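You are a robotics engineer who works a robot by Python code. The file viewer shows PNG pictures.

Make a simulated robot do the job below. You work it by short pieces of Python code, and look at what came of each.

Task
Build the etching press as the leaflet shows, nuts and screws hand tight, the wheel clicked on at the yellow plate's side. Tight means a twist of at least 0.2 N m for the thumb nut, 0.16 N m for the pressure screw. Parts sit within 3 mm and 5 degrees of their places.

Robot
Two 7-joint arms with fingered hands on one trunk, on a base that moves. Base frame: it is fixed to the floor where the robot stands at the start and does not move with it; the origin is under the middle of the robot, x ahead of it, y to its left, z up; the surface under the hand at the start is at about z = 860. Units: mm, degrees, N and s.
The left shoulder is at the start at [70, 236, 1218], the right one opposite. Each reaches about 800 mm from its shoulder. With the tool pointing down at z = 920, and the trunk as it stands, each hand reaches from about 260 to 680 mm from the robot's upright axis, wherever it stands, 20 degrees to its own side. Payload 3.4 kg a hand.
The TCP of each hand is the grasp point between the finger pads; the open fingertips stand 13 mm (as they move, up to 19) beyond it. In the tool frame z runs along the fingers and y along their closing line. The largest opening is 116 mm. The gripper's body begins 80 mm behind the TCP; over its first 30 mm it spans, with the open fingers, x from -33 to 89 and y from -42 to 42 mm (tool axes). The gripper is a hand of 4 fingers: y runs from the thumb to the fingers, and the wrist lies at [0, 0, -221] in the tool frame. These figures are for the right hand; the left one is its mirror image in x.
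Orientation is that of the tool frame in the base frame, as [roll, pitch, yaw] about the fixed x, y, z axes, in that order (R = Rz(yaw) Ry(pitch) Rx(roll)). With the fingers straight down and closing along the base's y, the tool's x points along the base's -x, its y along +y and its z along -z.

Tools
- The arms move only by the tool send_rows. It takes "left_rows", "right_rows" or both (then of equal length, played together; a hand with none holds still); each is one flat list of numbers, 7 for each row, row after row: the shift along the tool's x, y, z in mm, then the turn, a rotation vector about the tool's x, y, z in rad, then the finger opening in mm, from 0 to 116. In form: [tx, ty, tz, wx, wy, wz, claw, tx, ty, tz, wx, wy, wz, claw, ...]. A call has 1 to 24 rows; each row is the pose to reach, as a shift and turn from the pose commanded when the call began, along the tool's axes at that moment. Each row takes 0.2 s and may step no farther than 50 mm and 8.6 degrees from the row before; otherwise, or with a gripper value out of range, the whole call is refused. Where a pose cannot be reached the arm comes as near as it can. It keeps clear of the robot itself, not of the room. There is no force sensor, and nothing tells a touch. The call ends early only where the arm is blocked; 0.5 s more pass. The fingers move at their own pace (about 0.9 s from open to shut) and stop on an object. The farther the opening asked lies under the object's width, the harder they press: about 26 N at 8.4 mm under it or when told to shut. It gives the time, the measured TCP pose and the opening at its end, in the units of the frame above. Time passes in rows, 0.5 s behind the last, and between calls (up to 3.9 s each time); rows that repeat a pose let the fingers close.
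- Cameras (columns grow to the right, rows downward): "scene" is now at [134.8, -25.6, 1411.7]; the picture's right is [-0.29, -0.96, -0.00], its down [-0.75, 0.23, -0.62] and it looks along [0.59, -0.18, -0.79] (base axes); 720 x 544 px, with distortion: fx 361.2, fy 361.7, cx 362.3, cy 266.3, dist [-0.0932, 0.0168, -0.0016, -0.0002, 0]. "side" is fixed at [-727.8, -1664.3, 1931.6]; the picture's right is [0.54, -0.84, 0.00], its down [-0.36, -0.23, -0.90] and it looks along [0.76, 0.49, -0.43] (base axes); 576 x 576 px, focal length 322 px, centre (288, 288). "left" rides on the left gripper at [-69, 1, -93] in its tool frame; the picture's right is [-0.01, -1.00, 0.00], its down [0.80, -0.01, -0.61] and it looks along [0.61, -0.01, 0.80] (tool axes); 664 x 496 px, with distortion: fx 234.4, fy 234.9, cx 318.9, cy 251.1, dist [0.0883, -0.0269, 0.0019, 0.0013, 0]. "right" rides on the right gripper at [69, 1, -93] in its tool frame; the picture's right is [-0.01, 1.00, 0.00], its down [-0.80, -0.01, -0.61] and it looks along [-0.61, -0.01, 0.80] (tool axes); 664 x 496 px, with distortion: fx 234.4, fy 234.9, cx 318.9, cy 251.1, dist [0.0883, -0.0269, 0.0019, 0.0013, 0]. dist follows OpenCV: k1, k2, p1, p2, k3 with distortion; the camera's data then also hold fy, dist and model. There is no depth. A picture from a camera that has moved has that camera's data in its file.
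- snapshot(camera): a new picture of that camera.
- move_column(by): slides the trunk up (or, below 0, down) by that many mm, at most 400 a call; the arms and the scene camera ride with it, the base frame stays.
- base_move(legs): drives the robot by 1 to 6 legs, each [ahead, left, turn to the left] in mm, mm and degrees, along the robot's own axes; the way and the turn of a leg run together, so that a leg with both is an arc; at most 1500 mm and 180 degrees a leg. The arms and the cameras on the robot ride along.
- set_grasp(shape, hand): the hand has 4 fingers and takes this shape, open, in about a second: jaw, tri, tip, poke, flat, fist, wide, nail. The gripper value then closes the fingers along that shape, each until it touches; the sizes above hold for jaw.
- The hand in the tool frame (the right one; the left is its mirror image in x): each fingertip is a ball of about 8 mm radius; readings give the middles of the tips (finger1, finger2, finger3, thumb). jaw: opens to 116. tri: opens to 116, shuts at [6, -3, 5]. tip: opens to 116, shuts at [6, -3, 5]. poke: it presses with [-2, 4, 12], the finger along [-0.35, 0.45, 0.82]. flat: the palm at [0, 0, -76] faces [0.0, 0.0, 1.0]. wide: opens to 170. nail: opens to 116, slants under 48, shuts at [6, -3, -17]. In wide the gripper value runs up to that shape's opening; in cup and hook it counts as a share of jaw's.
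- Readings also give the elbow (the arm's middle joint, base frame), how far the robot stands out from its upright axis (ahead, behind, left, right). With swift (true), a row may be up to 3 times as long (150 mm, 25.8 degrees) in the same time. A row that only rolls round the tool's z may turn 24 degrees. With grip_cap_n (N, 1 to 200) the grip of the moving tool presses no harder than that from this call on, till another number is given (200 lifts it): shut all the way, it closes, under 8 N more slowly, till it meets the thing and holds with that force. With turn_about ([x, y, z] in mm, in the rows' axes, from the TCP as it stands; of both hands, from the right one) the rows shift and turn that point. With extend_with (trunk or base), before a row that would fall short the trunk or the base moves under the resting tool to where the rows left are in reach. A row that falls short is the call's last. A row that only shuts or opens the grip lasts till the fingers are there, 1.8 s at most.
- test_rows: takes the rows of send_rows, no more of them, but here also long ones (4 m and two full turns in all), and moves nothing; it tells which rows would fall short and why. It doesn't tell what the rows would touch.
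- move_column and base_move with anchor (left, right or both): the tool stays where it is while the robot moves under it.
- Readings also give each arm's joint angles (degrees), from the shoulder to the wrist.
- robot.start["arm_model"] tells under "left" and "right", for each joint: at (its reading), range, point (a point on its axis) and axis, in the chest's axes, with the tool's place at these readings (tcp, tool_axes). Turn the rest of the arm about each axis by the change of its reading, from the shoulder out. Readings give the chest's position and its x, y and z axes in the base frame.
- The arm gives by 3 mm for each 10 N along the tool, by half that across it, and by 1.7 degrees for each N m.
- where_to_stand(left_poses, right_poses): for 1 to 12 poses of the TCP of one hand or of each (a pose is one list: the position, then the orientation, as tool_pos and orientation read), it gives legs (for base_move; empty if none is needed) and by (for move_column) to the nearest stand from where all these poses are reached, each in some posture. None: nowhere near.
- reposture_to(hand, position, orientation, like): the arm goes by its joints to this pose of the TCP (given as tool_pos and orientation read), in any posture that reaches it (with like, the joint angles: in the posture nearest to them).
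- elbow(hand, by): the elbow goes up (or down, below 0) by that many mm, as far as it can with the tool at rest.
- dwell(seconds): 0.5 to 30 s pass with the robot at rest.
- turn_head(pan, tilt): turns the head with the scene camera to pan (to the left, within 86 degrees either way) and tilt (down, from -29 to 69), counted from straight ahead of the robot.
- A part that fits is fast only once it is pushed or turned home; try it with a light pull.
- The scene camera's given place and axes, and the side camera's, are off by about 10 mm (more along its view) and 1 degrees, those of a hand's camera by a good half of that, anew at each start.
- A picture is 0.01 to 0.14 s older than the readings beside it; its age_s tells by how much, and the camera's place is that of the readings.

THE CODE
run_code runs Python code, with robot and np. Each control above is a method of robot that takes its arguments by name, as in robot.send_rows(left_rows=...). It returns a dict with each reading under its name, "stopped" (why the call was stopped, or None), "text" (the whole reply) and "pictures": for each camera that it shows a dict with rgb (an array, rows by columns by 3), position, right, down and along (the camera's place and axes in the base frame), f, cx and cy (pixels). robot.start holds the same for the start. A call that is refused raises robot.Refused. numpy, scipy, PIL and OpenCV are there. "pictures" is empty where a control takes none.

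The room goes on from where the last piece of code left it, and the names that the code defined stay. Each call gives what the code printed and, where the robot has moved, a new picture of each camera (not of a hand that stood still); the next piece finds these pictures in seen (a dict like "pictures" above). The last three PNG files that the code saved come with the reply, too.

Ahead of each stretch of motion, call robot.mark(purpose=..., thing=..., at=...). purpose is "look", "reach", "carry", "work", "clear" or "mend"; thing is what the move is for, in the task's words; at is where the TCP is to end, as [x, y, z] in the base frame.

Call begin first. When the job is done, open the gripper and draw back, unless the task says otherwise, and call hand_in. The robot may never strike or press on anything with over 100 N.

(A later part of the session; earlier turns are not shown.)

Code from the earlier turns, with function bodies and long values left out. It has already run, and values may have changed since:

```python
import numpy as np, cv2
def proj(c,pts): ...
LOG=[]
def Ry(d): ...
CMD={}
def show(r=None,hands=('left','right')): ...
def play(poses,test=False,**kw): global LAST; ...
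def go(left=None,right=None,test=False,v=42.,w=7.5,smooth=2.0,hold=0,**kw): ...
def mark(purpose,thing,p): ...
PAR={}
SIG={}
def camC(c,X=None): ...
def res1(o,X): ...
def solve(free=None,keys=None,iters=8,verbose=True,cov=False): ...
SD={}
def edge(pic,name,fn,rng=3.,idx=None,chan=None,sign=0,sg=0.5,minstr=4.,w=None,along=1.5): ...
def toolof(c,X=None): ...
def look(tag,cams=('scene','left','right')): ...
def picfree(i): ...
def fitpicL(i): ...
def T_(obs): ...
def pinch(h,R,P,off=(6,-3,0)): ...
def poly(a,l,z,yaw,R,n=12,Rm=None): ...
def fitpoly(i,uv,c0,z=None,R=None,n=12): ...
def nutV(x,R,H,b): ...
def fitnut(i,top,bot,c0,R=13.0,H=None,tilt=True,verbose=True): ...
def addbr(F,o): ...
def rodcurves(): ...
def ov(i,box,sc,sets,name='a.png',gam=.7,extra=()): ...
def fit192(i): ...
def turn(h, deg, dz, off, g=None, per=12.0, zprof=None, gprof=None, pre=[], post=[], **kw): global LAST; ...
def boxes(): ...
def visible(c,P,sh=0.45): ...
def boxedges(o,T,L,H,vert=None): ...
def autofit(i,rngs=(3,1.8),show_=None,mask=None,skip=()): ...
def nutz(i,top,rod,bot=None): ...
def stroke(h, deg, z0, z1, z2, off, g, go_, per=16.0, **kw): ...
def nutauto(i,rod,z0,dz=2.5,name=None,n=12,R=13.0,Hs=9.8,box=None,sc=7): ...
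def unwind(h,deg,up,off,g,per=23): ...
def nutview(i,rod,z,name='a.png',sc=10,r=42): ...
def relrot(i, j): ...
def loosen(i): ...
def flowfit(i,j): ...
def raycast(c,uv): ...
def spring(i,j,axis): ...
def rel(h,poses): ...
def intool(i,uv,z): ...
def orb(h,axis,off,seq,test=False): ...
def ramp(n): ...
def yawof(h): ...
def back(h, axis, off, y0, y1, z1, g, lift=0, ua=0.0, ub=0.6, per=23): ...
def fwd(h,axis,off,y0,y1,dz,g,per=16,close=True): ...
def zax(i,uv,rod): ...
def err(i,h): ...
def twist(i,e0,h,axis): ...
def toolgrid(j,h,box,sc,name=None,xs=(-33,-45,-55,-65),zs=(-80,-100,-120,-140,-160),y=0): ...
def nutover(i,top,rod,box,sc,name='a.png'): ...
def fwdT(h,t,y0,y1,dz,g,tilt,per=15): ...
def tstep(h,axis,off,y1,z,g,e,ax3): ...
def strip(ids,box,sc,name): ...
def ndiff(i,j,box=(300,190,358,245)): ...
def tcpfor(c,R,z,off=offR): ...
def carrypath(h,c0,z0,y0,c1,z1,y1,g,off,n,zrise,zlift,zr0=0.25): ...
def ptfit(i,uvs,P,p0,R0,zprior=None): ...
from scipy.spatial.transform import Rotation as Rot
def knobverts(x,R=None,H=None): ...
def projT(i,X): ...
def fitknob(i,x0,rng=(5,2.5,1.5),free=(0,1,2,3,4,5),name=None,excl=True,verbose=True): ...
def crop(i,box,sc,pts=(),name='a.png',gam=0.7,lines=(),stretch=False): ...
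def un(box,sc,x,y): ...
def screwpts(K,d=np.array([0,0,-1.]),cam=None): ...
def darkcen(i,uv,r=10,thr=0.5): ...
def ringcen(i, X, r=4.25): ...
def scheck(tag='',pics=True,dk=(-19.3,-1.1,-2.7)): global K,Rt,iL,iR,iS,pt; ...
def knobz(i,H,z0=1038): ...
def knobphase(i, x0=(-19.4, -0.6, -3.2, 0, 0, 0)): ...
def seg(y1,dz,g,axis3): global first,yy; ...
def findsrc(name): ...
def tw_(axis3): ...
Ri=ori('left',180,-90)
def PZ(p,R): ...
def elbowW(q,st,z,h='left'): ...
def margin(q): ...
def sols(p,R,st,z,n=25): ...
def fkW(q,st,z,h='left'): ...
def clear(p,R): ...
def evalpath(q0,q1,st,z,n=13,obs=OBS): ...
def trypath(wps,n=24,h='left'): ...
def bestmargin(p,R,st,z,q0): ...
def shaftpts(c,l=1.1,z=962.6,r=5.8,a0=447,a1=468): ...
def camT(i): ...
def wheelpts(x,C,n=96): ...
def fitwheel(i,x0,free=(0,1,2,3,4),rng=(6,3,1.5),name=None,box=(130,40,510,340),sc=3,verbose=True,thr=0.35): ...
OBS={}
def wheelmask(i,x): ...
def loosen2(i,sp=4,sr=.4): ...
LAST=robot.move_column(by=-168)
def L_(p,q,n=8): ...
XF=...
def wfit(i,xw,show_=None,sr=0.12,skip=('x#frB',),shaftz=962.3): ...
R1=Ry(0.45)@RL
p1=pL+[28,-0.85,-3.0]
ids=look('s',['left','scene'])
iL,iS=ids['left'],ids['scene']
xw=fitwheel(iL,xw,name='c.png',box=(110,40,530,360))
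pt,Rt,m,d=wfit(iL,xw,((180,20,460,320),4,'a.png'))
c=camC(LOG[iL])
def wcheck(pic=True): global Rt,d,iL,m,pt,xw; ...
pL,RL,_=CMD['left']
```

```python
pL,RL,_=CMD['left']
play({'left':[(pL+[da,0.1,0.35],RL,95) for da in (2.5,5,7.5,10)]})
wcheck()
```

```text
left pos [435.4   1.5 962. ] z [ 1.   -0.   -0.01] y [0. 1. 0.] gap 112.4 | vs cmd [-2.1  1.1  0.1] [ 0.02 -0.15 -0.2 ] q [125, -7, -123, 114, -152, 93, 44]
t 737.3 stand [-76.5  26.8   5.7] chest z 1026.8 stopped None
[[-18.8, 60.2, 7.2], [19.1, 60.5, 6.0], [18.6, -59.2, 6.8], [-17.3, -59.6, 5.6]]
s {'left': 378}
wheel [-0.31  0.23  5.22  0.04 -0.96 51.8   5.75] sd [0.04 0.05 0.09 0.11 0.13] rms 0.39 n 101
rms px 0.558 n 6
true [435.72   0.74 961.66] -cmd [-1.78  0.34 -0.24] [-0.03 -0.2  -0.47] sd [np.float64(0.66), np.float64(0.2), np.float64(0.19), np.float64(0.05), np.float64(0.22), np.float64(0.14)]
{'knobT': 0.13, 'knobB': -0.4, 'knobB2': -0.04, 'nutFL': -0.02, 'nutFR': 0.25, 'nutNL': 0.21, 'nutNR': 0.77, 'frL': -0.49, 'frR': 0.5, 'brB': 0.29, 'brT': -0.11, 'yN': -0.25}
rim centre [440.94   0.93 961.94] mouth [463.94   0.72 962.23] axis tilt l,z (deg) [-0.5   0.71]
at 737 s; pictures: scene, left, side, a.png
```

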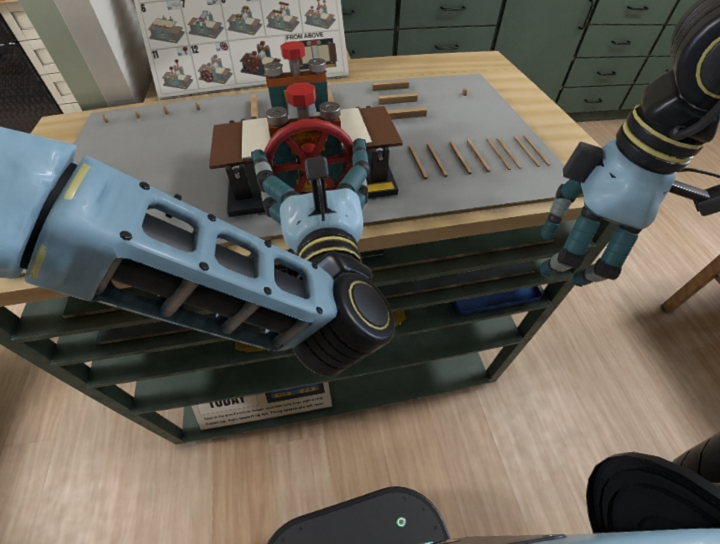

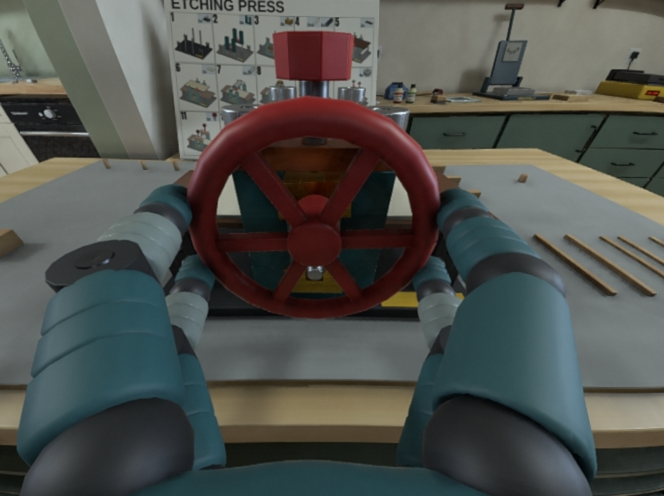

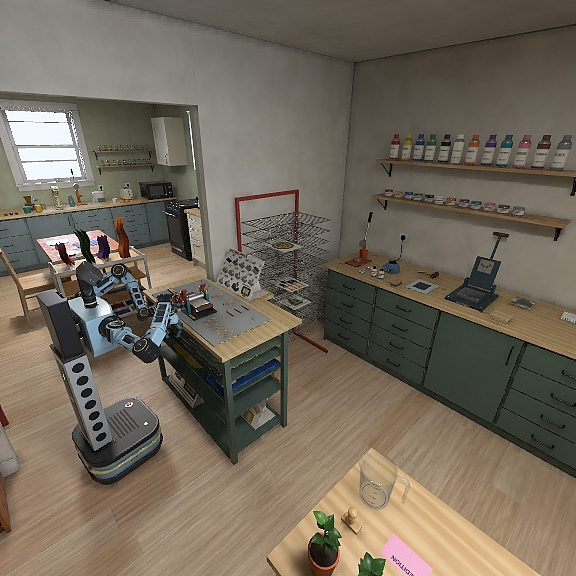

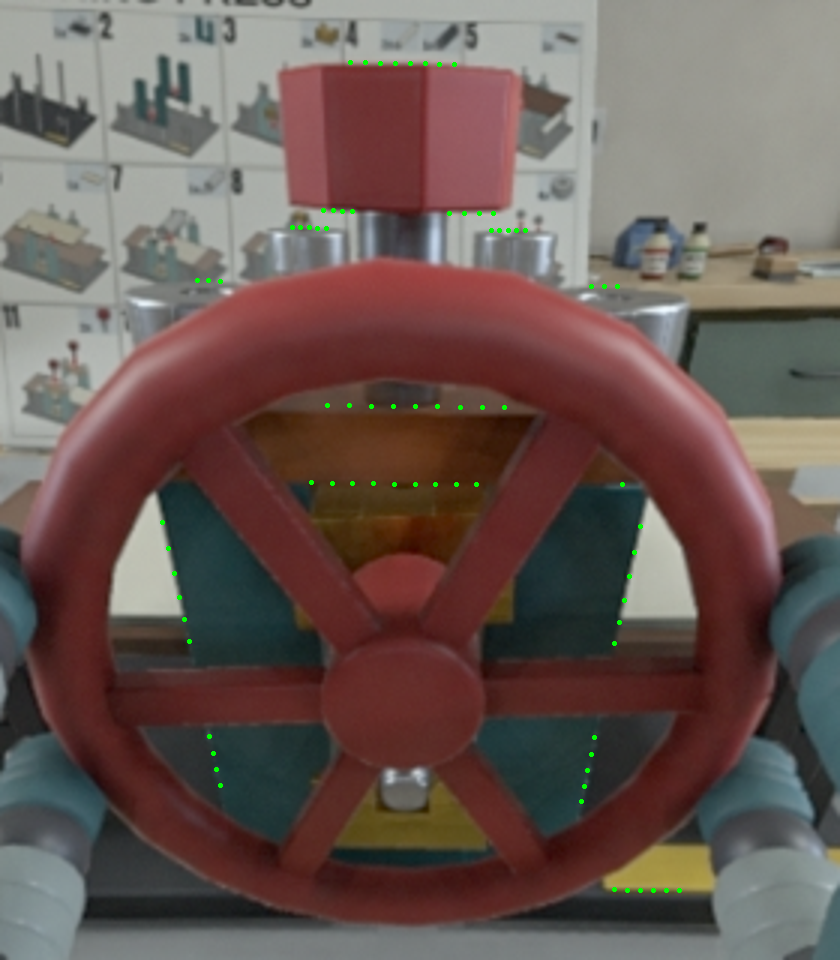

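```python
pL,RL,_=CMD['left']
play({'left':[(pL+[da,0.1,0.1],RL,95) for da in (2,4,6,8)]})
wcheck()
```

```text
left pos [439.5   1.7 962.5] z [ 1.   -0.01 -0.01] y [0.01 1.   0.  ] gap 112.4 | vs cmd [-6.   1.2  0.5] [ 0.04 -0.15 -0.6 ] q [125, -8, -124, 113, -151, 91, 45]
t 738.8 stand [-76.6  26.8   5.7] chest z 1026.8 stopped None
[[-18.5, 60.1, 6.0], [19.1, 60.5, 6.0], [18.6, -59.2, 6.8], [-18.7, -59.5, 5.9]]
s {'left': 379}
wheel [-0.38  0.27  4.85  0.07 -0.78 51.8   5.75] sd [0.03 0.05 0.08 0.11 0.12] rms 0.39 n 106
rms px 0.421 n 6
true [438.68   0.59 962.04] -cmd [-6.82  0.09  0.04] [ 0.03 -0.15 -0.59] sd [np.float64(0.63), np.float64(0.19), np.float64(0.17), np.float64(0.05), np.float64(0.22), np.float64(0.14)]
{'knobT': 0.24, 'knobB': -0.34, 'knobB2': -0.07, 'nutFL': 0.32, 'nutFR': -0.19, 'nutNL': -0.04, 'nutNR': 0.75, 'frL': -0.27, 'frR': 0.31, 'brB': -0.26, 'brT': 0.01, 'yN': -0.02}
rim centre [443.54   0.81 962.4 ] mouth [466.53   0.55 962.59] axis tilt l,z (deg) [-0.66  0.47]
at 739 s; pictures: scene, left, side, a.png
```

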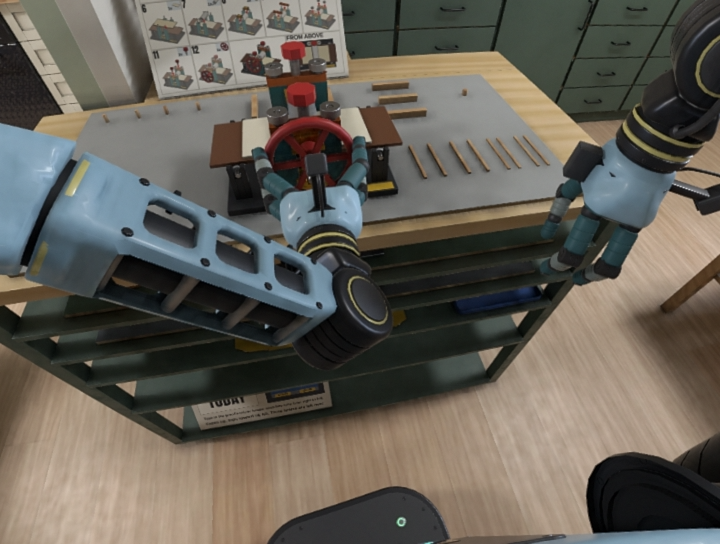

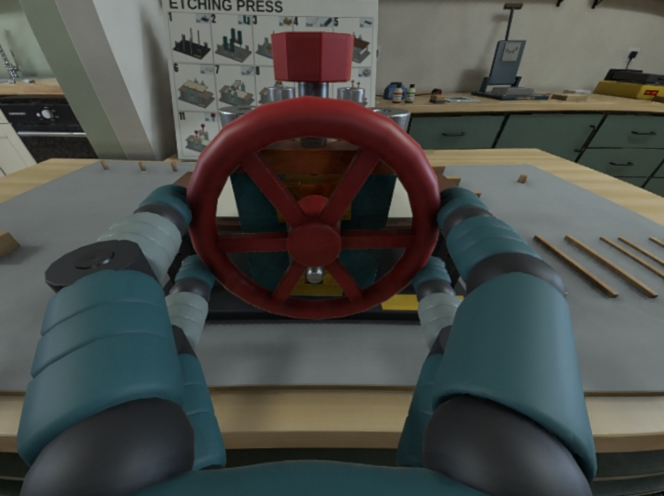

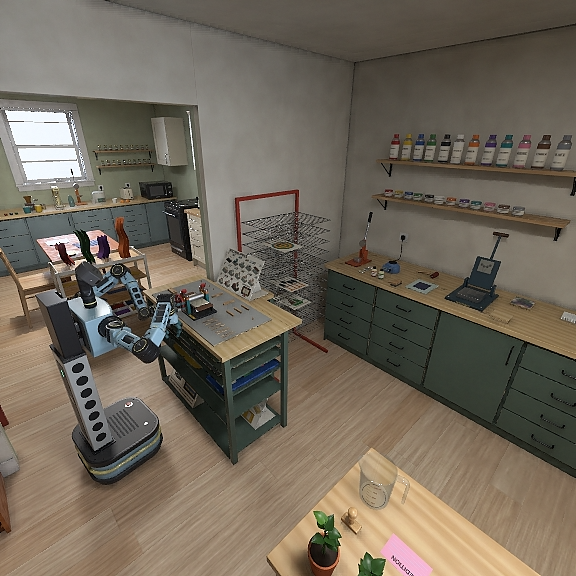

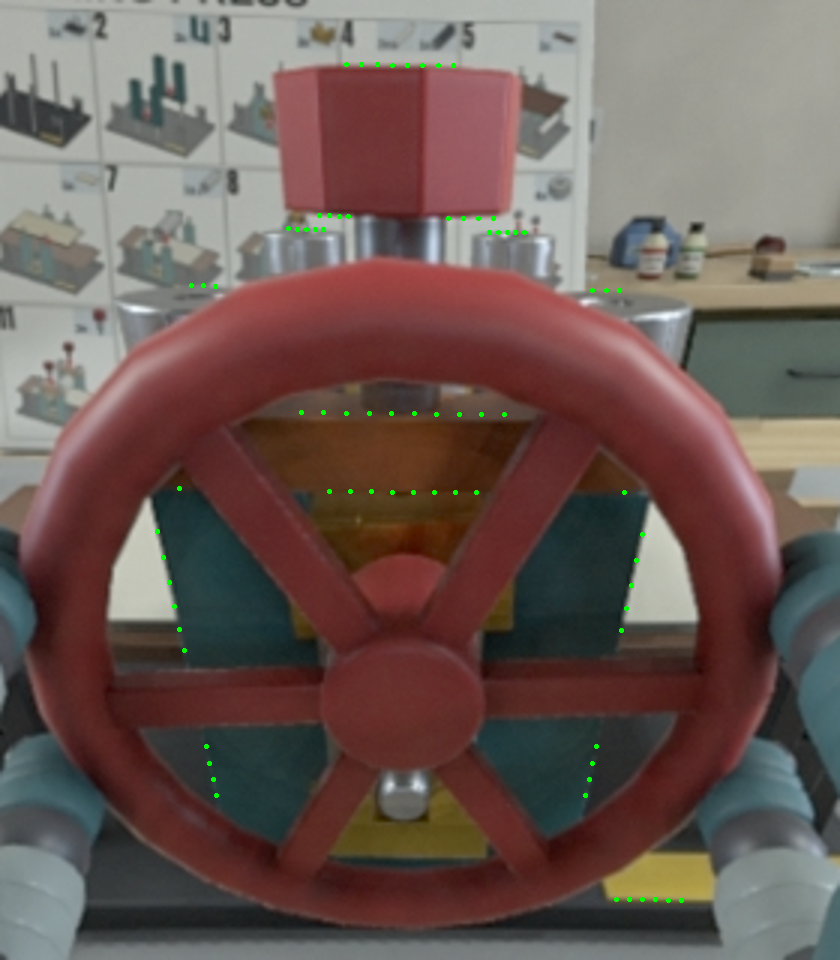

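```python
pL,RL,_=CMD['left']
play({'left':[(pL+[da,0,0],RL,95) for da in (1.6,3.2)]})
wcheck()
```

```text
left pos [439.7   1.6 962.8] z [ 1.   -0.01 -0.01] y [0.01 1.   0.  ] gap 112.4 | vs cmd [-9.   1.1  0.8] [ 0.07 -0.06 -0.5 ] q [125, -7, -124, 113, -151, 91, 45]
t 739.8 stand [-76.5  26.8   5.7] chest z 1026.9 stopped None
[[-18.5, 60.1, 6.0], [19.1, 60.5, 6.0], [18.6, -59.2, 6.8], [-18.7, -59.5, 5.9]]
s {'left': 380}
wheel [-0.25  0.24  4.69  0.05 -0.79 51.8   5.75] sd [0.04 0.05 0.08 0.11 0.13] rms 0.4 n 103
rms px 0.465 n 6
true [438.87   0.61 962.28] -cmd [-9.83  0.11  0.28] [ 0.13 -0.04 -0.62] sd [np.float64(0.63), np.float64(0.19), np.float64(0.18), np.float64(0.05), np.float64(0.22), np.float64(0.14)]
{'knobT': 0.18, 'knobB': -0.43, 'knobB2': -0.08, 'nutFL': 0.04, 'nutFR': -0.12, 'nutNL': -0.02, 'nutNR': 0.9, 'frL': -0.21, 'frR': 0.25, 'brB': 0.04, 'brT': 0.07, 'yN': -0.13}
rim centre [443.56   0.8  962.49] mouth [466.56   0.53 962.64] axis tilt l,z (deg) [-0.67  0.37]
at 740 s; pictures: scene, side, a.png
```

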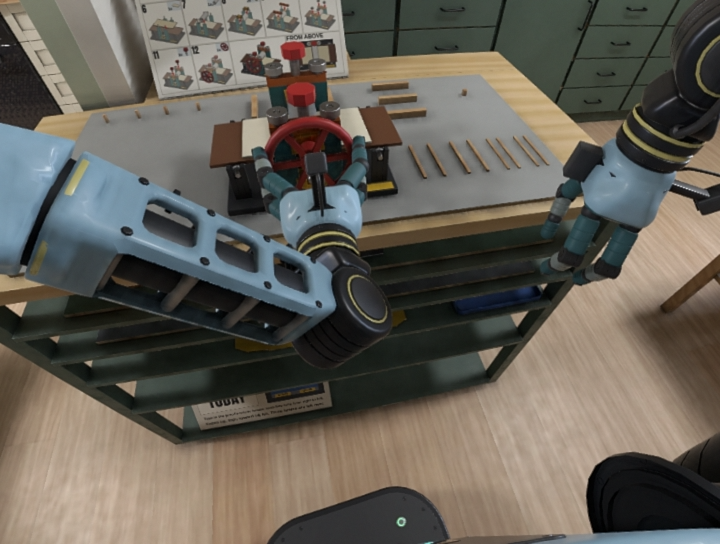

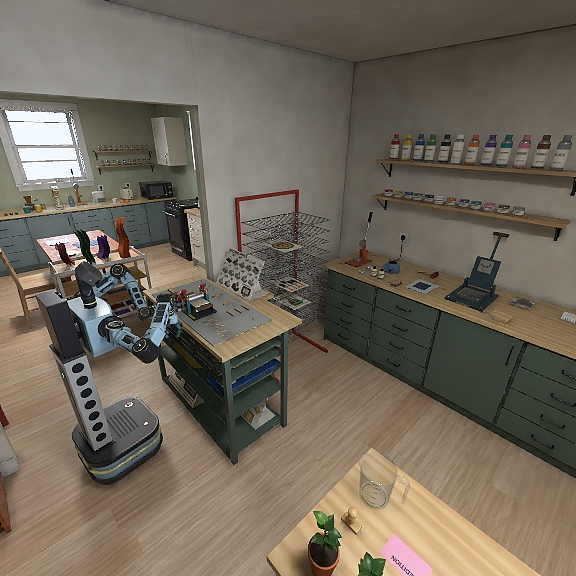

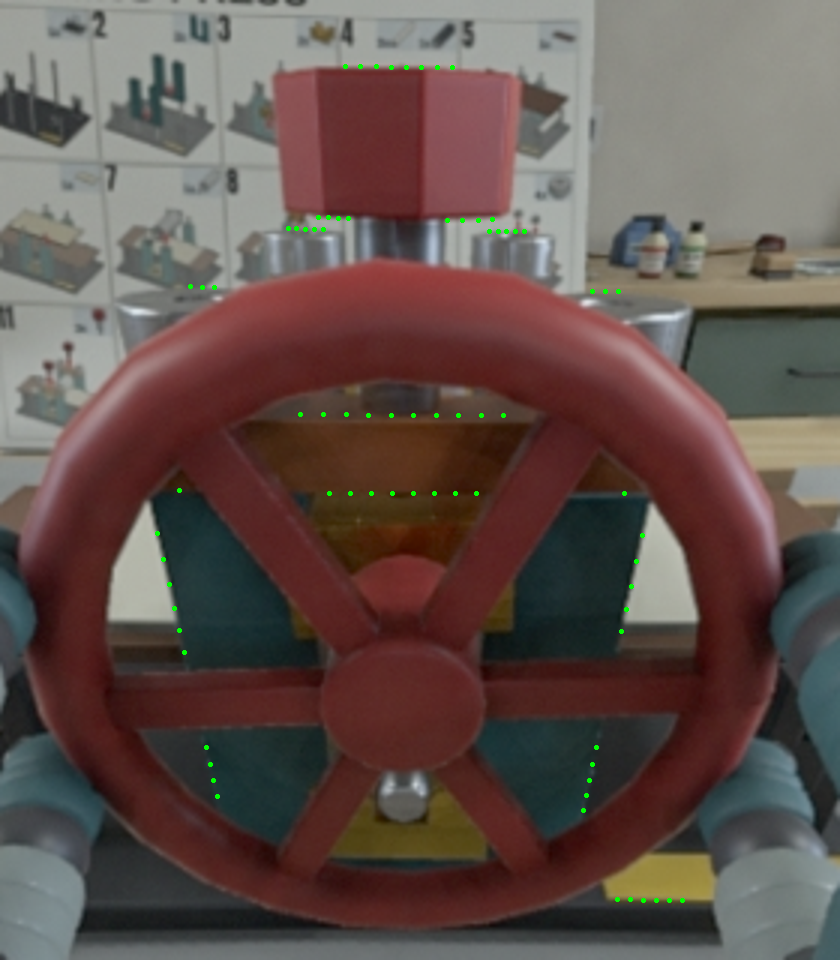

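```python
iHome=iL
pL,RL,_=CMD['left']
play({'left':[(pL+[-da,0,0],RL,95) for da in (3.5,7,9.5,11,12.5)]})
wcheck()
```

```text
left pos [437.4   1.2 961.5] z [ 1.   -0.01 -0.01] y [ 0.01  1.   -0.  ] gap 112.4 | vs cmd [ 1.2  0.7 -0.5] [-0.   -0.15 -0.3 ] q [125, -8, -124, 114, -151, 92, 45]
t 741.5 stand [-76.2  26.8   5.7] chest z 1026.1 stopped None
[[-19.1, 59.9, 7.7], [19.1, 60.5, 6.0], [18.6, -59.2, 6.8], [-18.7, -59.5, 5.9]]
s {'left': 381}
wheel [-0.48  0.21  5.53  0.16 -0.77 51.8   5.75] sd [0.03 0.05 0.08 0.11 0.12] rms 0.39 n 108
rms px 0.478 n 6
true [437.81   0.56 961.89] -cmd [ 1.61  0.06 -0.11] [ 0.09 -0.2  -0.39] sd [np.float64(0.64), np.float64(0.19), np.float64(0.18), np.float64(0.05), np.float64(0.22), np.float64(0.14)]
{'knobT': 0.17, 'knobB': -0.38, 'knobB2': -0.1, 'nutFL': 0.34, 'nutFR': -0.09, 'nutNL': 0.22, 'nutNR': 0.9, 'frL': -0.25, 'frR': 0.2, 'brB': 0.06, 'brT': -0.12, 'yN': -0.08}
rim centre [443.34   0.73 962.34] mouth [466.34   0.51 962.55] axis tilt l,z (deg) [-0.55  0.52]
at 741 s; pictures: scene, left, side, a.png
```

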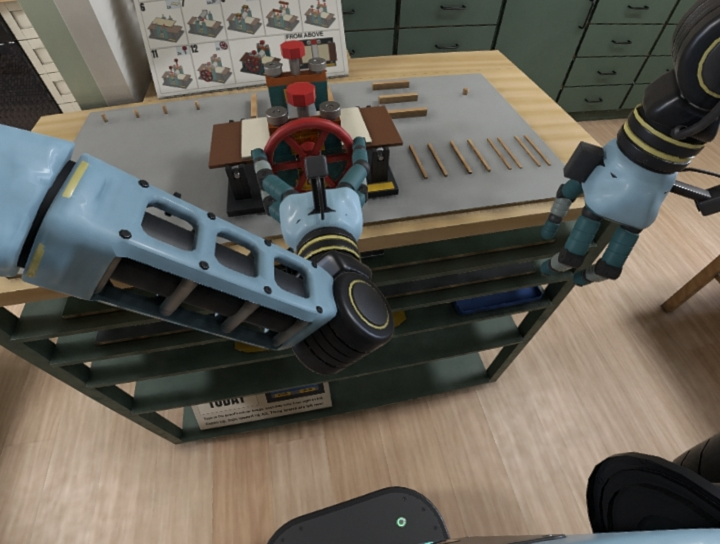

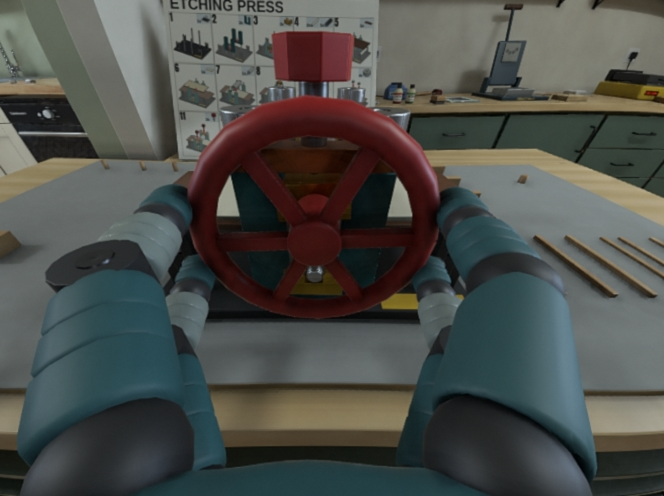

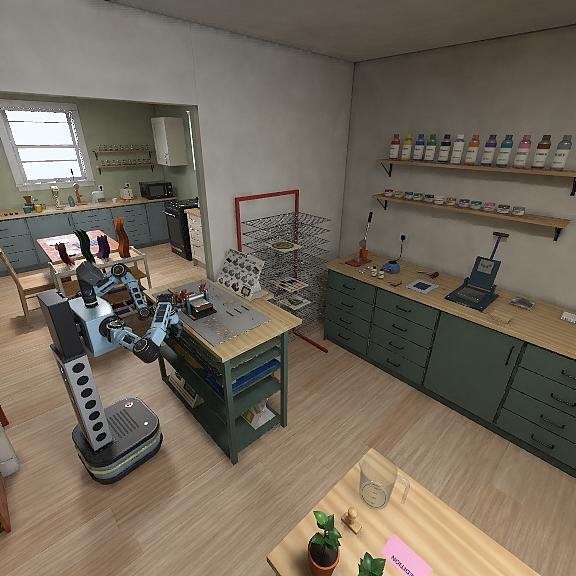

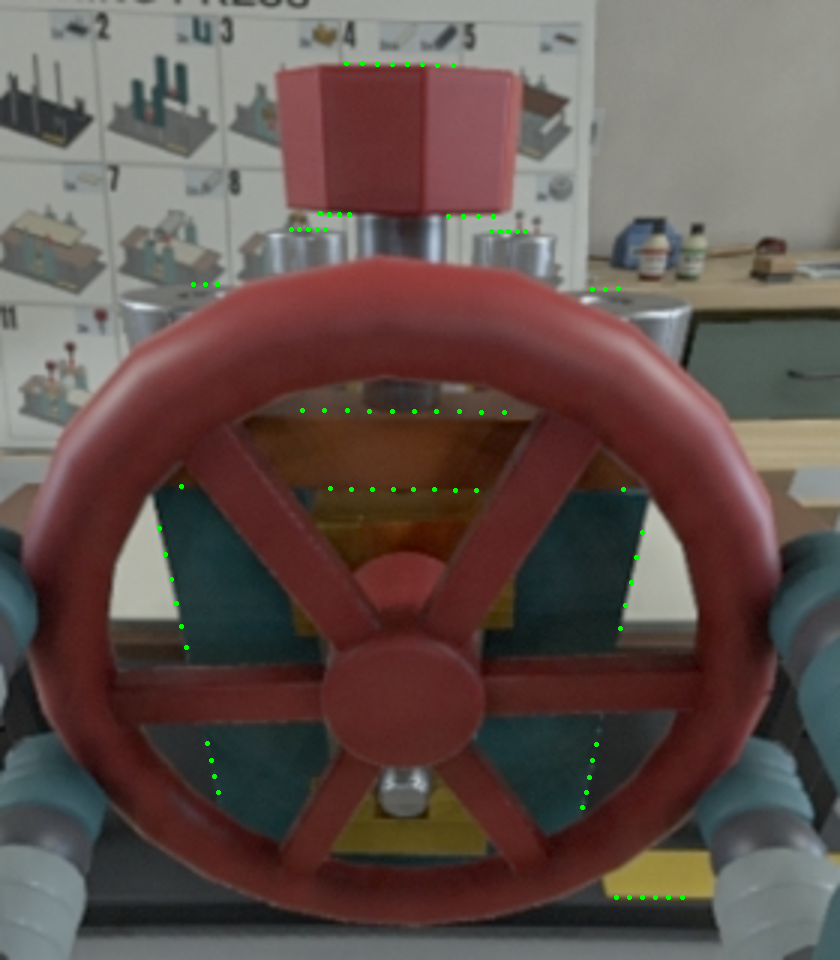

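```python
print(CMD['left'][0], CMD['left'][2])
try:
    print(findsrc('wcheck'))
except Exception as e:
    print('err',e)
try:
    print(findsrc('go')[:3000])
except Exception as e:
    print('err',e)
r=robot.snapshot(camera='scene')
from PIL import Image
Image.fromarray(r['pictures']['scene']['rgb']).save('/tmp/s.png')
r2=robot.snapshot(camera='left')
Image.fromarray(r2['pictures']['left']['rgb']).save('/tmp/l.png')
print(r2['text'])
```

```text
[436.2   0.5 962. ] 95
[]
[('code8', "def go(left=None,right=None,test=False,v=42.,w=7.5,smooth=2.0,hold=0,**kw):\n    pl={h:plan(h,wp,v,w,smooth) for h,wp in (('left',left),('right',right)) if wp}\n    n=max(1,int(np.ceil(max(t for _,t in pl.values())-1e-6)))\n    poses={h:[at(t*(i+1)/n) for i in range(n)]+[at(t)]*hold for h,(at,t) in pl.items()}\n    return play(poses,test,**kw)\n")]
taken
at 741 s; pictures: s.png, l.png
```

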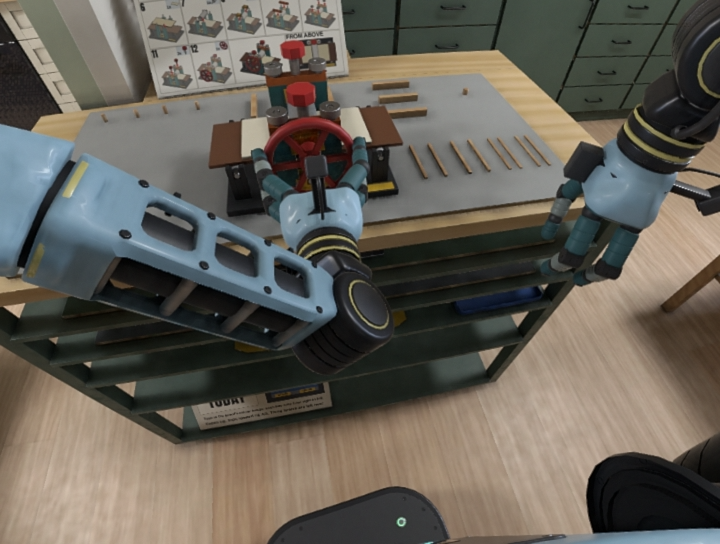

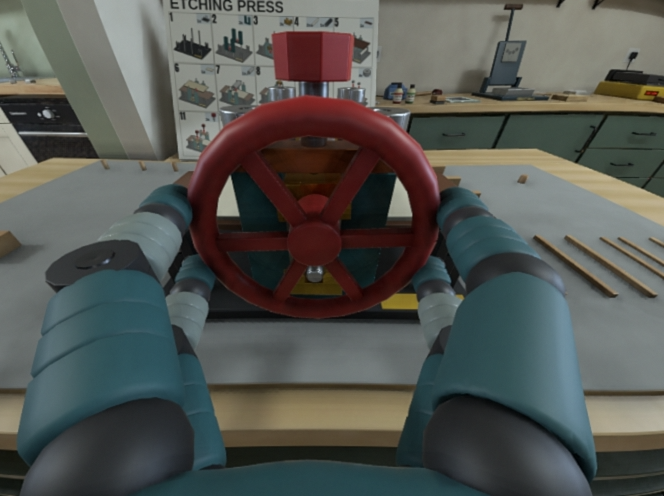

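```python
try:
    wcheck()
except Exception as e:
    print('err',e)
for n in ['grip','play','plan','mark','show']:
    s=findsrc(n)
    print(s[-1][1] if s else (n,'none'))
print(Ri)
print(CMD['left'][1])
```

```text
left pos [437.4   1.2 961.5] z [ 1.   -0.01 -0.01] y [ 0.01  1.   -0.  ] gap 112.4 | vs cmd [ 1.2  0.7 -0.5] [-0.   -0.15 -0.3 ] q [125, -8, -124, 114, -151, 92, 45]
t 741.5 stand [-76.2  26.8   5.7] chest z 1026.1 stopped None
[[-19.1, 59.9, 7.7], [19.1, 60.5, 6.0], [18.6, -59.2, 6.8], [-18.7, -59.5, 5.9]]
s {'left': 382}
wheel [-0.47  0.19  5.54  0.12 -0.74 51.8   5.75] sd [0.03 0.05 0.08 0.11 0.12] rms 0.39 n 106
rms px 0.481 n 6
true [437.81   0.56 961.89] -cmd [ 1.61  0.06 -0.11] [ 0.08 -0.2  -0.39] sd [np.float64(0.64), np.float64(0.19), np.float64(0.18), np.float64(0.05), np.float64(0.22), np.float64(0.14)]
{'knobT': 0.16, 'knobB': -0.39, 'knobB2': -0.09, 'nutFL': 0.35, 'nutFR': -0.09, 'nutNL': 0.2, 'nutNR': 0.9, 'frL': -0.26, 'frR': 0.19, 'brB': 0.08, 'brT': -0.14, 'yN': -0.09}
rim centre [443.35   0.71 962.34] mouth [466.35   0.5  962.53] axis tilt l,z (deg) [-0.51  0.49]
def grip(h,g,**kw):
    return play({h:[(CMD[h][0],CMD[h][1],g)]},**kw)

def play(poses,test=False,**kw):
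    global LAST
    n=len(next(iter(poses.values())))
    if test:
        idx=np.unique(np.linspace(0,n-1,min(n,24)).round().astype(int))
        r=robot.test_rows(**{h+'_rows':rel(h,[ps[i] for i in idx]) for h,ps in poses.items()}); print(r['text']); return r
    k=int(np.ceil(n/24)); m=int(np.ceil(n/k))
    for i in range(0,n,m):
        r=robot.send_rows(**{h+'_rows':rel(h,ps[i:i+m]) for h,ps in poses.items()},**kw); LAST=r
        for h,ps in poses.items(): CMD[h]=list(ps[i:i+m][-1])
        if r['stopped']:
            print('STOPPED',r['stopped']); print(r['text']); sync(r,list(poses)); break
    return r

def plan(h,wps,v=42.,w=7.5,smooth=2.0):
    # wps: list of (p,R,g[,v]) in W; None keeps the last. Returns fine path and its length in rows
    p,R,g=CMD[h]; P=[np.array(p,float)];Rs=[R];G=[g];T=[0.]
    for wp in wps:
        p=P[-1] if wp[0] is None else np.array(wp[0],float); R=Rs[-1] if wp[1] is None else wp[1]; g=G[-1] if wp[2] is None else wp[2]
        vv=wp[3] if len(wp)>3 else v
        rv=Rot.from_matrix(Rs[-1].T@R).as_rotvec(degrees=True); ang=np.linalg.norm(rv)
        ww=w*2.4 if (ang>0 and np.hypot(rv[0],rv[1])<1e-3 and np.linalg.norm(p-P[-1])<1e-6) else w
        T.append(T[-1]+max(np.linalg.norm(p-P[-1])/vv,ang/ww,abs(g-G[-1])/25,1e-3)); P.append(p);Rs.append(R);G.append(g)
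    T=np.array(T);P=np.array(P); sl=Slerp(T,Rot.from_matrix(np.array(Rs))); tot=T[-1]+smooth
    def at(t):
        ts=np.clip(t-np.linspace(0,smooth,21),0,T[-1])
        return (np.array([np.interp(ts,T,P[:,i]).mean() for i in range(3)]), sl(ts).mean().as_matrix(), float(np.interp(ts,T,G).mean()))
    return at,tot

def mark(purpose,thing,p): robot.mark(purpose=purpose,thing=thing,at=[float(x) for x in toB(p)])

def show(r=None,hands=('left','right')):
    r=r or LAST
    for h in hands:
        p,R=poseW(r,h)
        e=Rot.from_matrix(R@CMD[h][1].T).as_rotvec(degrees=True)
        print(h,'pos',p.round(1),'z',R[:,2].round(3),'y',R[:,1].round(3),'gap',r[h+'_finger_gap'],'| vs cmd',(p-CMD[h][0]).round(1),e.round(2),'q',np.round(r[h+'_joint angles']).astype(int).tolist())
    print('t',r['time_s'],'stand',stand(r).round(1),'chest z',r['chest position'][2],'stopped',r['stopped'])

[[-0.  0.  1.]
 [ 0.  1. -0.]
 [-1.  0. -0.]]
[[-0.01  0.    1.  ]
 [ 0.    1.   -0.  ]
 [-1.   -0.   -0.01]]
at 741 s; pictures: a.png
```

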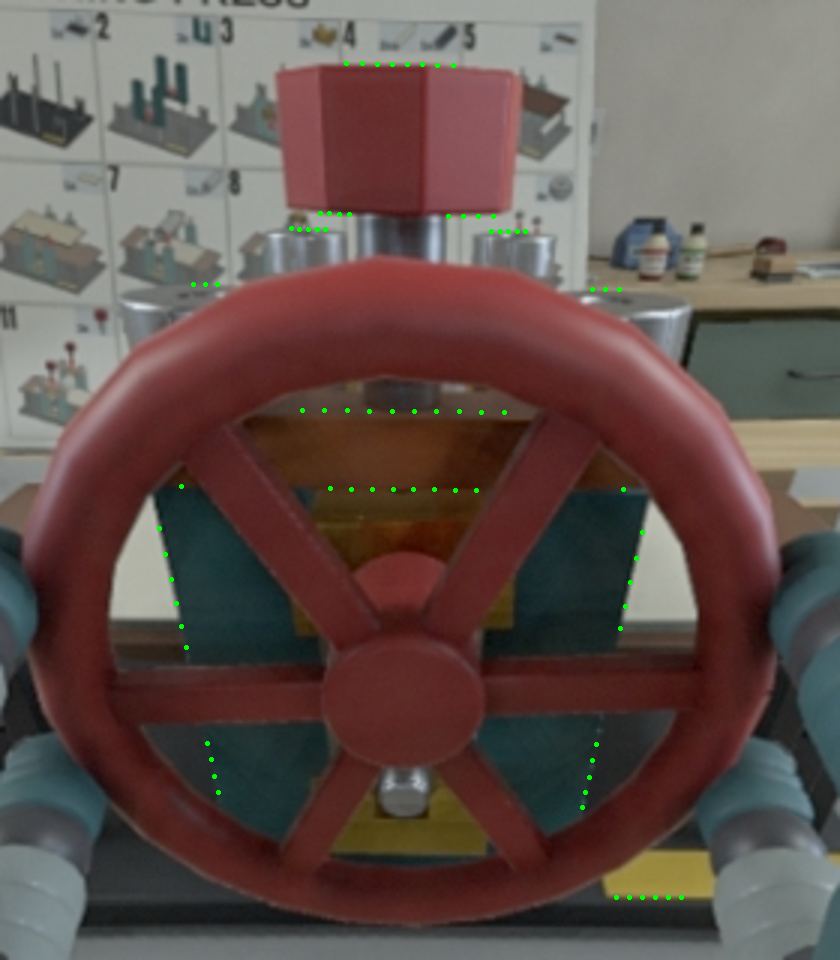

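```python
R=CMD['left'][1]
for end in ([375,0.5,962],[360,0.5,962],[345,10,965]):
    print(end)
    go(left=[([400,0.5,962],R,116,20),(end,R,116,30)],test=True)
```

```text
[375, 0.5, 962]
every row is in reach
left fingertips at the last pose, as now bent (base frame): [[385.0, -33.0, 981.0], [384.0, -33.0, 943.0], [356.0, -148.0, 943.0], [355.0, -149.0, 981.0]]
[360, 0.5, 962]
every row is in reach
left fingertips at the last pose, as now bent (base frame): [[370.0, -29.0, 981.0], [369.0, -29.0, 943.0], [341.0, -145.0, 943.0], [340.0, -145.0, 981.0]]
[345, 10, 965]
every row is in reach
left fingertips at the last pose, as now bent (base frame): [[358.0, -16.0, 984.0], [357.0, -16.0, 946.0], [329.0, -132.0, 946.0], [328.0, -132.0, 984.0]]
at 741 s; pictures: scene, side
```

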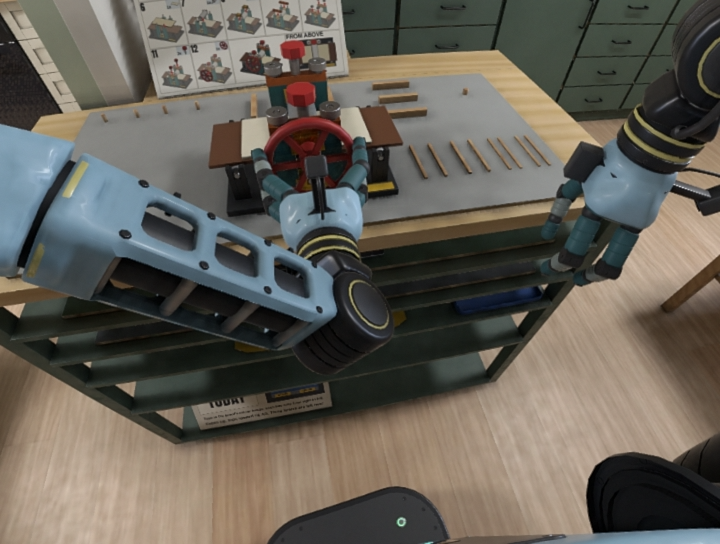

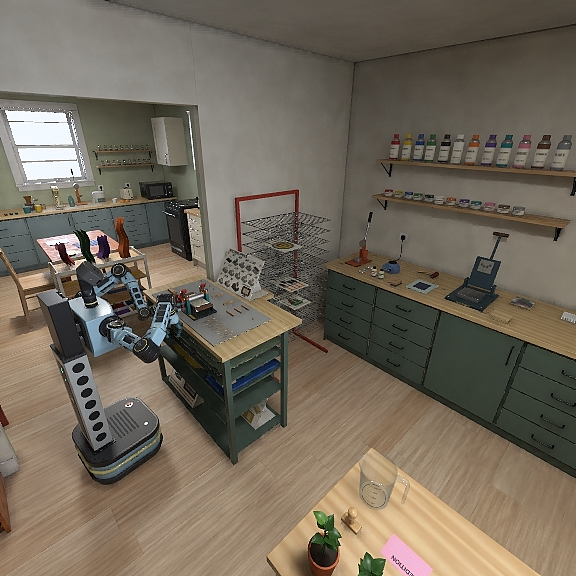

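```python
R=CMD['left'][1]
mark('clear','wheel',[360,0.5,962])
play({'left':[(np.array([438.4,0.5,962]),R,116),(np.array([438.4,0.5,962]),R,116)]})
show(hands=('left',))
if LAST['left_finger_gap']>114 and not LAST['stopped']:
    go(left=[([420,0.5,962],R,116,12),([360,0.5,962],R,116,30)])
    show(hands=('left',))
```

```text
left pos [437.    1.5 961.3] z [ 1.   -0.   -0.01] y [0. 1. 0.] gap 114.6 | vs cmd [-1.4  1.  -0.7] [ 0.06 -0.05 -0.2 ] q [125, -7, -124, 114, -151, 92, 45]
t 742.3 stand [-76.6  26.8   5.7] chest z 1026.8 stopped None
left pos [359.5   0.7 961.4] z [ 1.   -0.01 -0.01] y [0.01 1.   0.  ] gap 116.2 | vs cmd [-0.5  0.2 -0.6] [ 0.03 -0.05 -0.3 ] q [129, -11, -118, 125, -143, 104, 50]
t 743.9 stand [-76.4  26.8   5.7] chest z 1026.8 stopped None
at 744 s; pictures: scene, left, side
```

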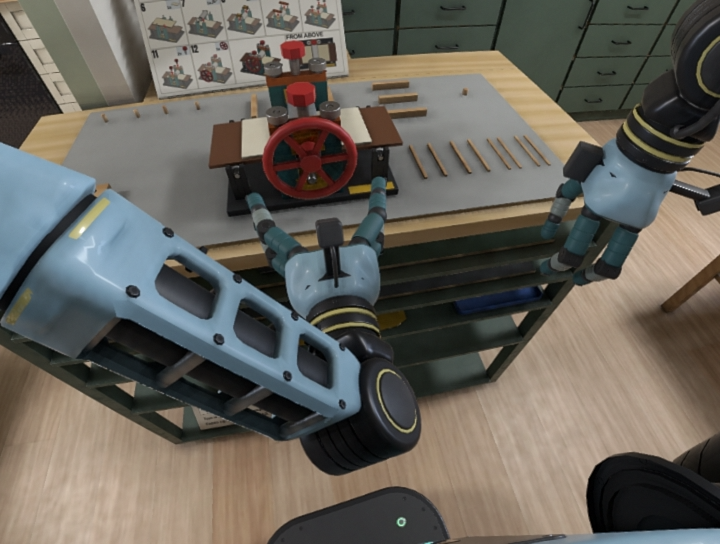

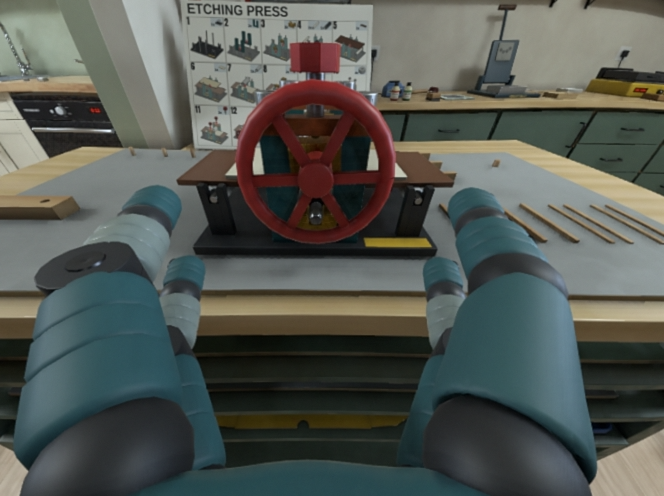

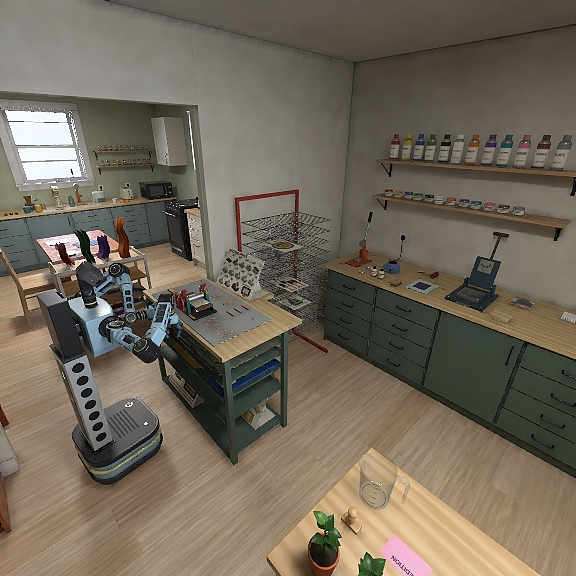

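```python
def avg(cam,n=8):
    ps=[robot.snapshot(camera=cam)['pictures'][cam] for _ in range(n)]
    a=np.mean([p['rgb'].astype(float) for p in ps],0)
    return a,ps[-1]
aS,pS=avg('scene'); aL,pL=avg('left')
def sv(a,box,sc,name,gam=0.75):
    x0,y0,x1,y1=box
    im=Image.fromarray((255*(a[y0:y1,x0:x1]/255)**gam).astype(np.uint8)).resize(((x1-x0)*sc,(y1-y0)*sc),Image.LANCZOS); im.save(name)
sv(aS,(190,20,430,230),5,'/tmp/fs.png')
sv(aL,(160,25,475,270),4,'/tmp/fl.png')
for n in ['look','crop','bedcheck','proj']:
    s=findsrc(n)
    print(s[-1][1] if s else (n,'none'))
```

```text
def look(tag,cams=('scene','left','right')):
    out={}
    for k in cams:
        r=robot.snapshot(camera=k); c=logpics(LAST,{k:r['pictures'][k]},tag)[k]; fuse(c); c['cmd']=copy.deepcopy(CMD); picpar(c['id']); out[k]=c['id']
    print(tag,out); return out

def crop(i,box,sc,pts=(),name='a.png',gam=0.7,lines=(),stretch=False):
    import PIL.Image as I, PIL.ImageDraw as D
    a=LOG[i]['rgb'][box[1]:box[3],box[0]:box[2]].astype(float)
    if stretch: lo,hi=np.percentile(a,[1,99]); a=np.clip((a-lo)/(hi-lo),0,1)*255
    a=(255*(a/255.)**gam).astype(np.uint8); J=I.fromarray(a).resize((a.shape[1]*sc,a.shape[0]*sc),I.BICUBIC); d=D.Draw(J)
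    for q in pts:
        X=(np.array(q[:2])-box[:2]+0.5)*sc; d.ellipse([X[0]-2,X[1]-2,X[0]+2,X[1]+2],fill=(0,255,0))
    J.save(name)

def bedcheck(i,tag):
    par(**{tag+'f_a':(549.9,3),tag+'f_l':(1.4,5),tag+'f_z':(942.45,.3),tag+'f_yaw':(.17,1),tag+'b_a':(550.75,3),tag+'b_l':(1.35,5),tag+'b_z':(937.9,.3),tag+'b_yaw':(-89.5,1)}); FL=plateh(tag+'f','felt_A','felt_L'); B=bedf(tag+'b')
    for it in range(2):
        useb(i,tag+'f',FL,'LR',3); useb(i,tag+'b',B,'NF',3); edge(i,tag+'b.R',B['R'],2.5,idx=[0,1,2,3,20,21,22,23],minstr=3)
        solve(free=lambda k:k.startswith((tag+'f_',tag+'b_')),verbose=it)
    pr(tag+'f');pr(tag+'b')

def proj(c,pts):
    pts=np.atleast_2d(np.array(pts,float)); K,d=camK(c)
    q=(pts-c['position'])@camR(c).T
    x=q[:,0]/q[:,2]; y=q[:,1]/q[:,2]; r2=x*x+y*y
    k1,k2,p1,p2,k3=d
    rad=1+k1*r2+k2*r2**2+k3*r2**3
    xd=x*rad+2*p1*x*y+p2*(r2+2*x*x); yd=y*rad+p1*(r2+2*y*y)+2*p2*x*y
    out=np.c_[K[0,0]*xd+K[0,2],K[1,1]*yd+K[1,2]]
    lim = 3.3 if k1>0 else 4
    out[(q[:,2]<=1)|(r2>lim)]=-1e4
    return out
at 744 s; pictures: fs.png, fl.png
```

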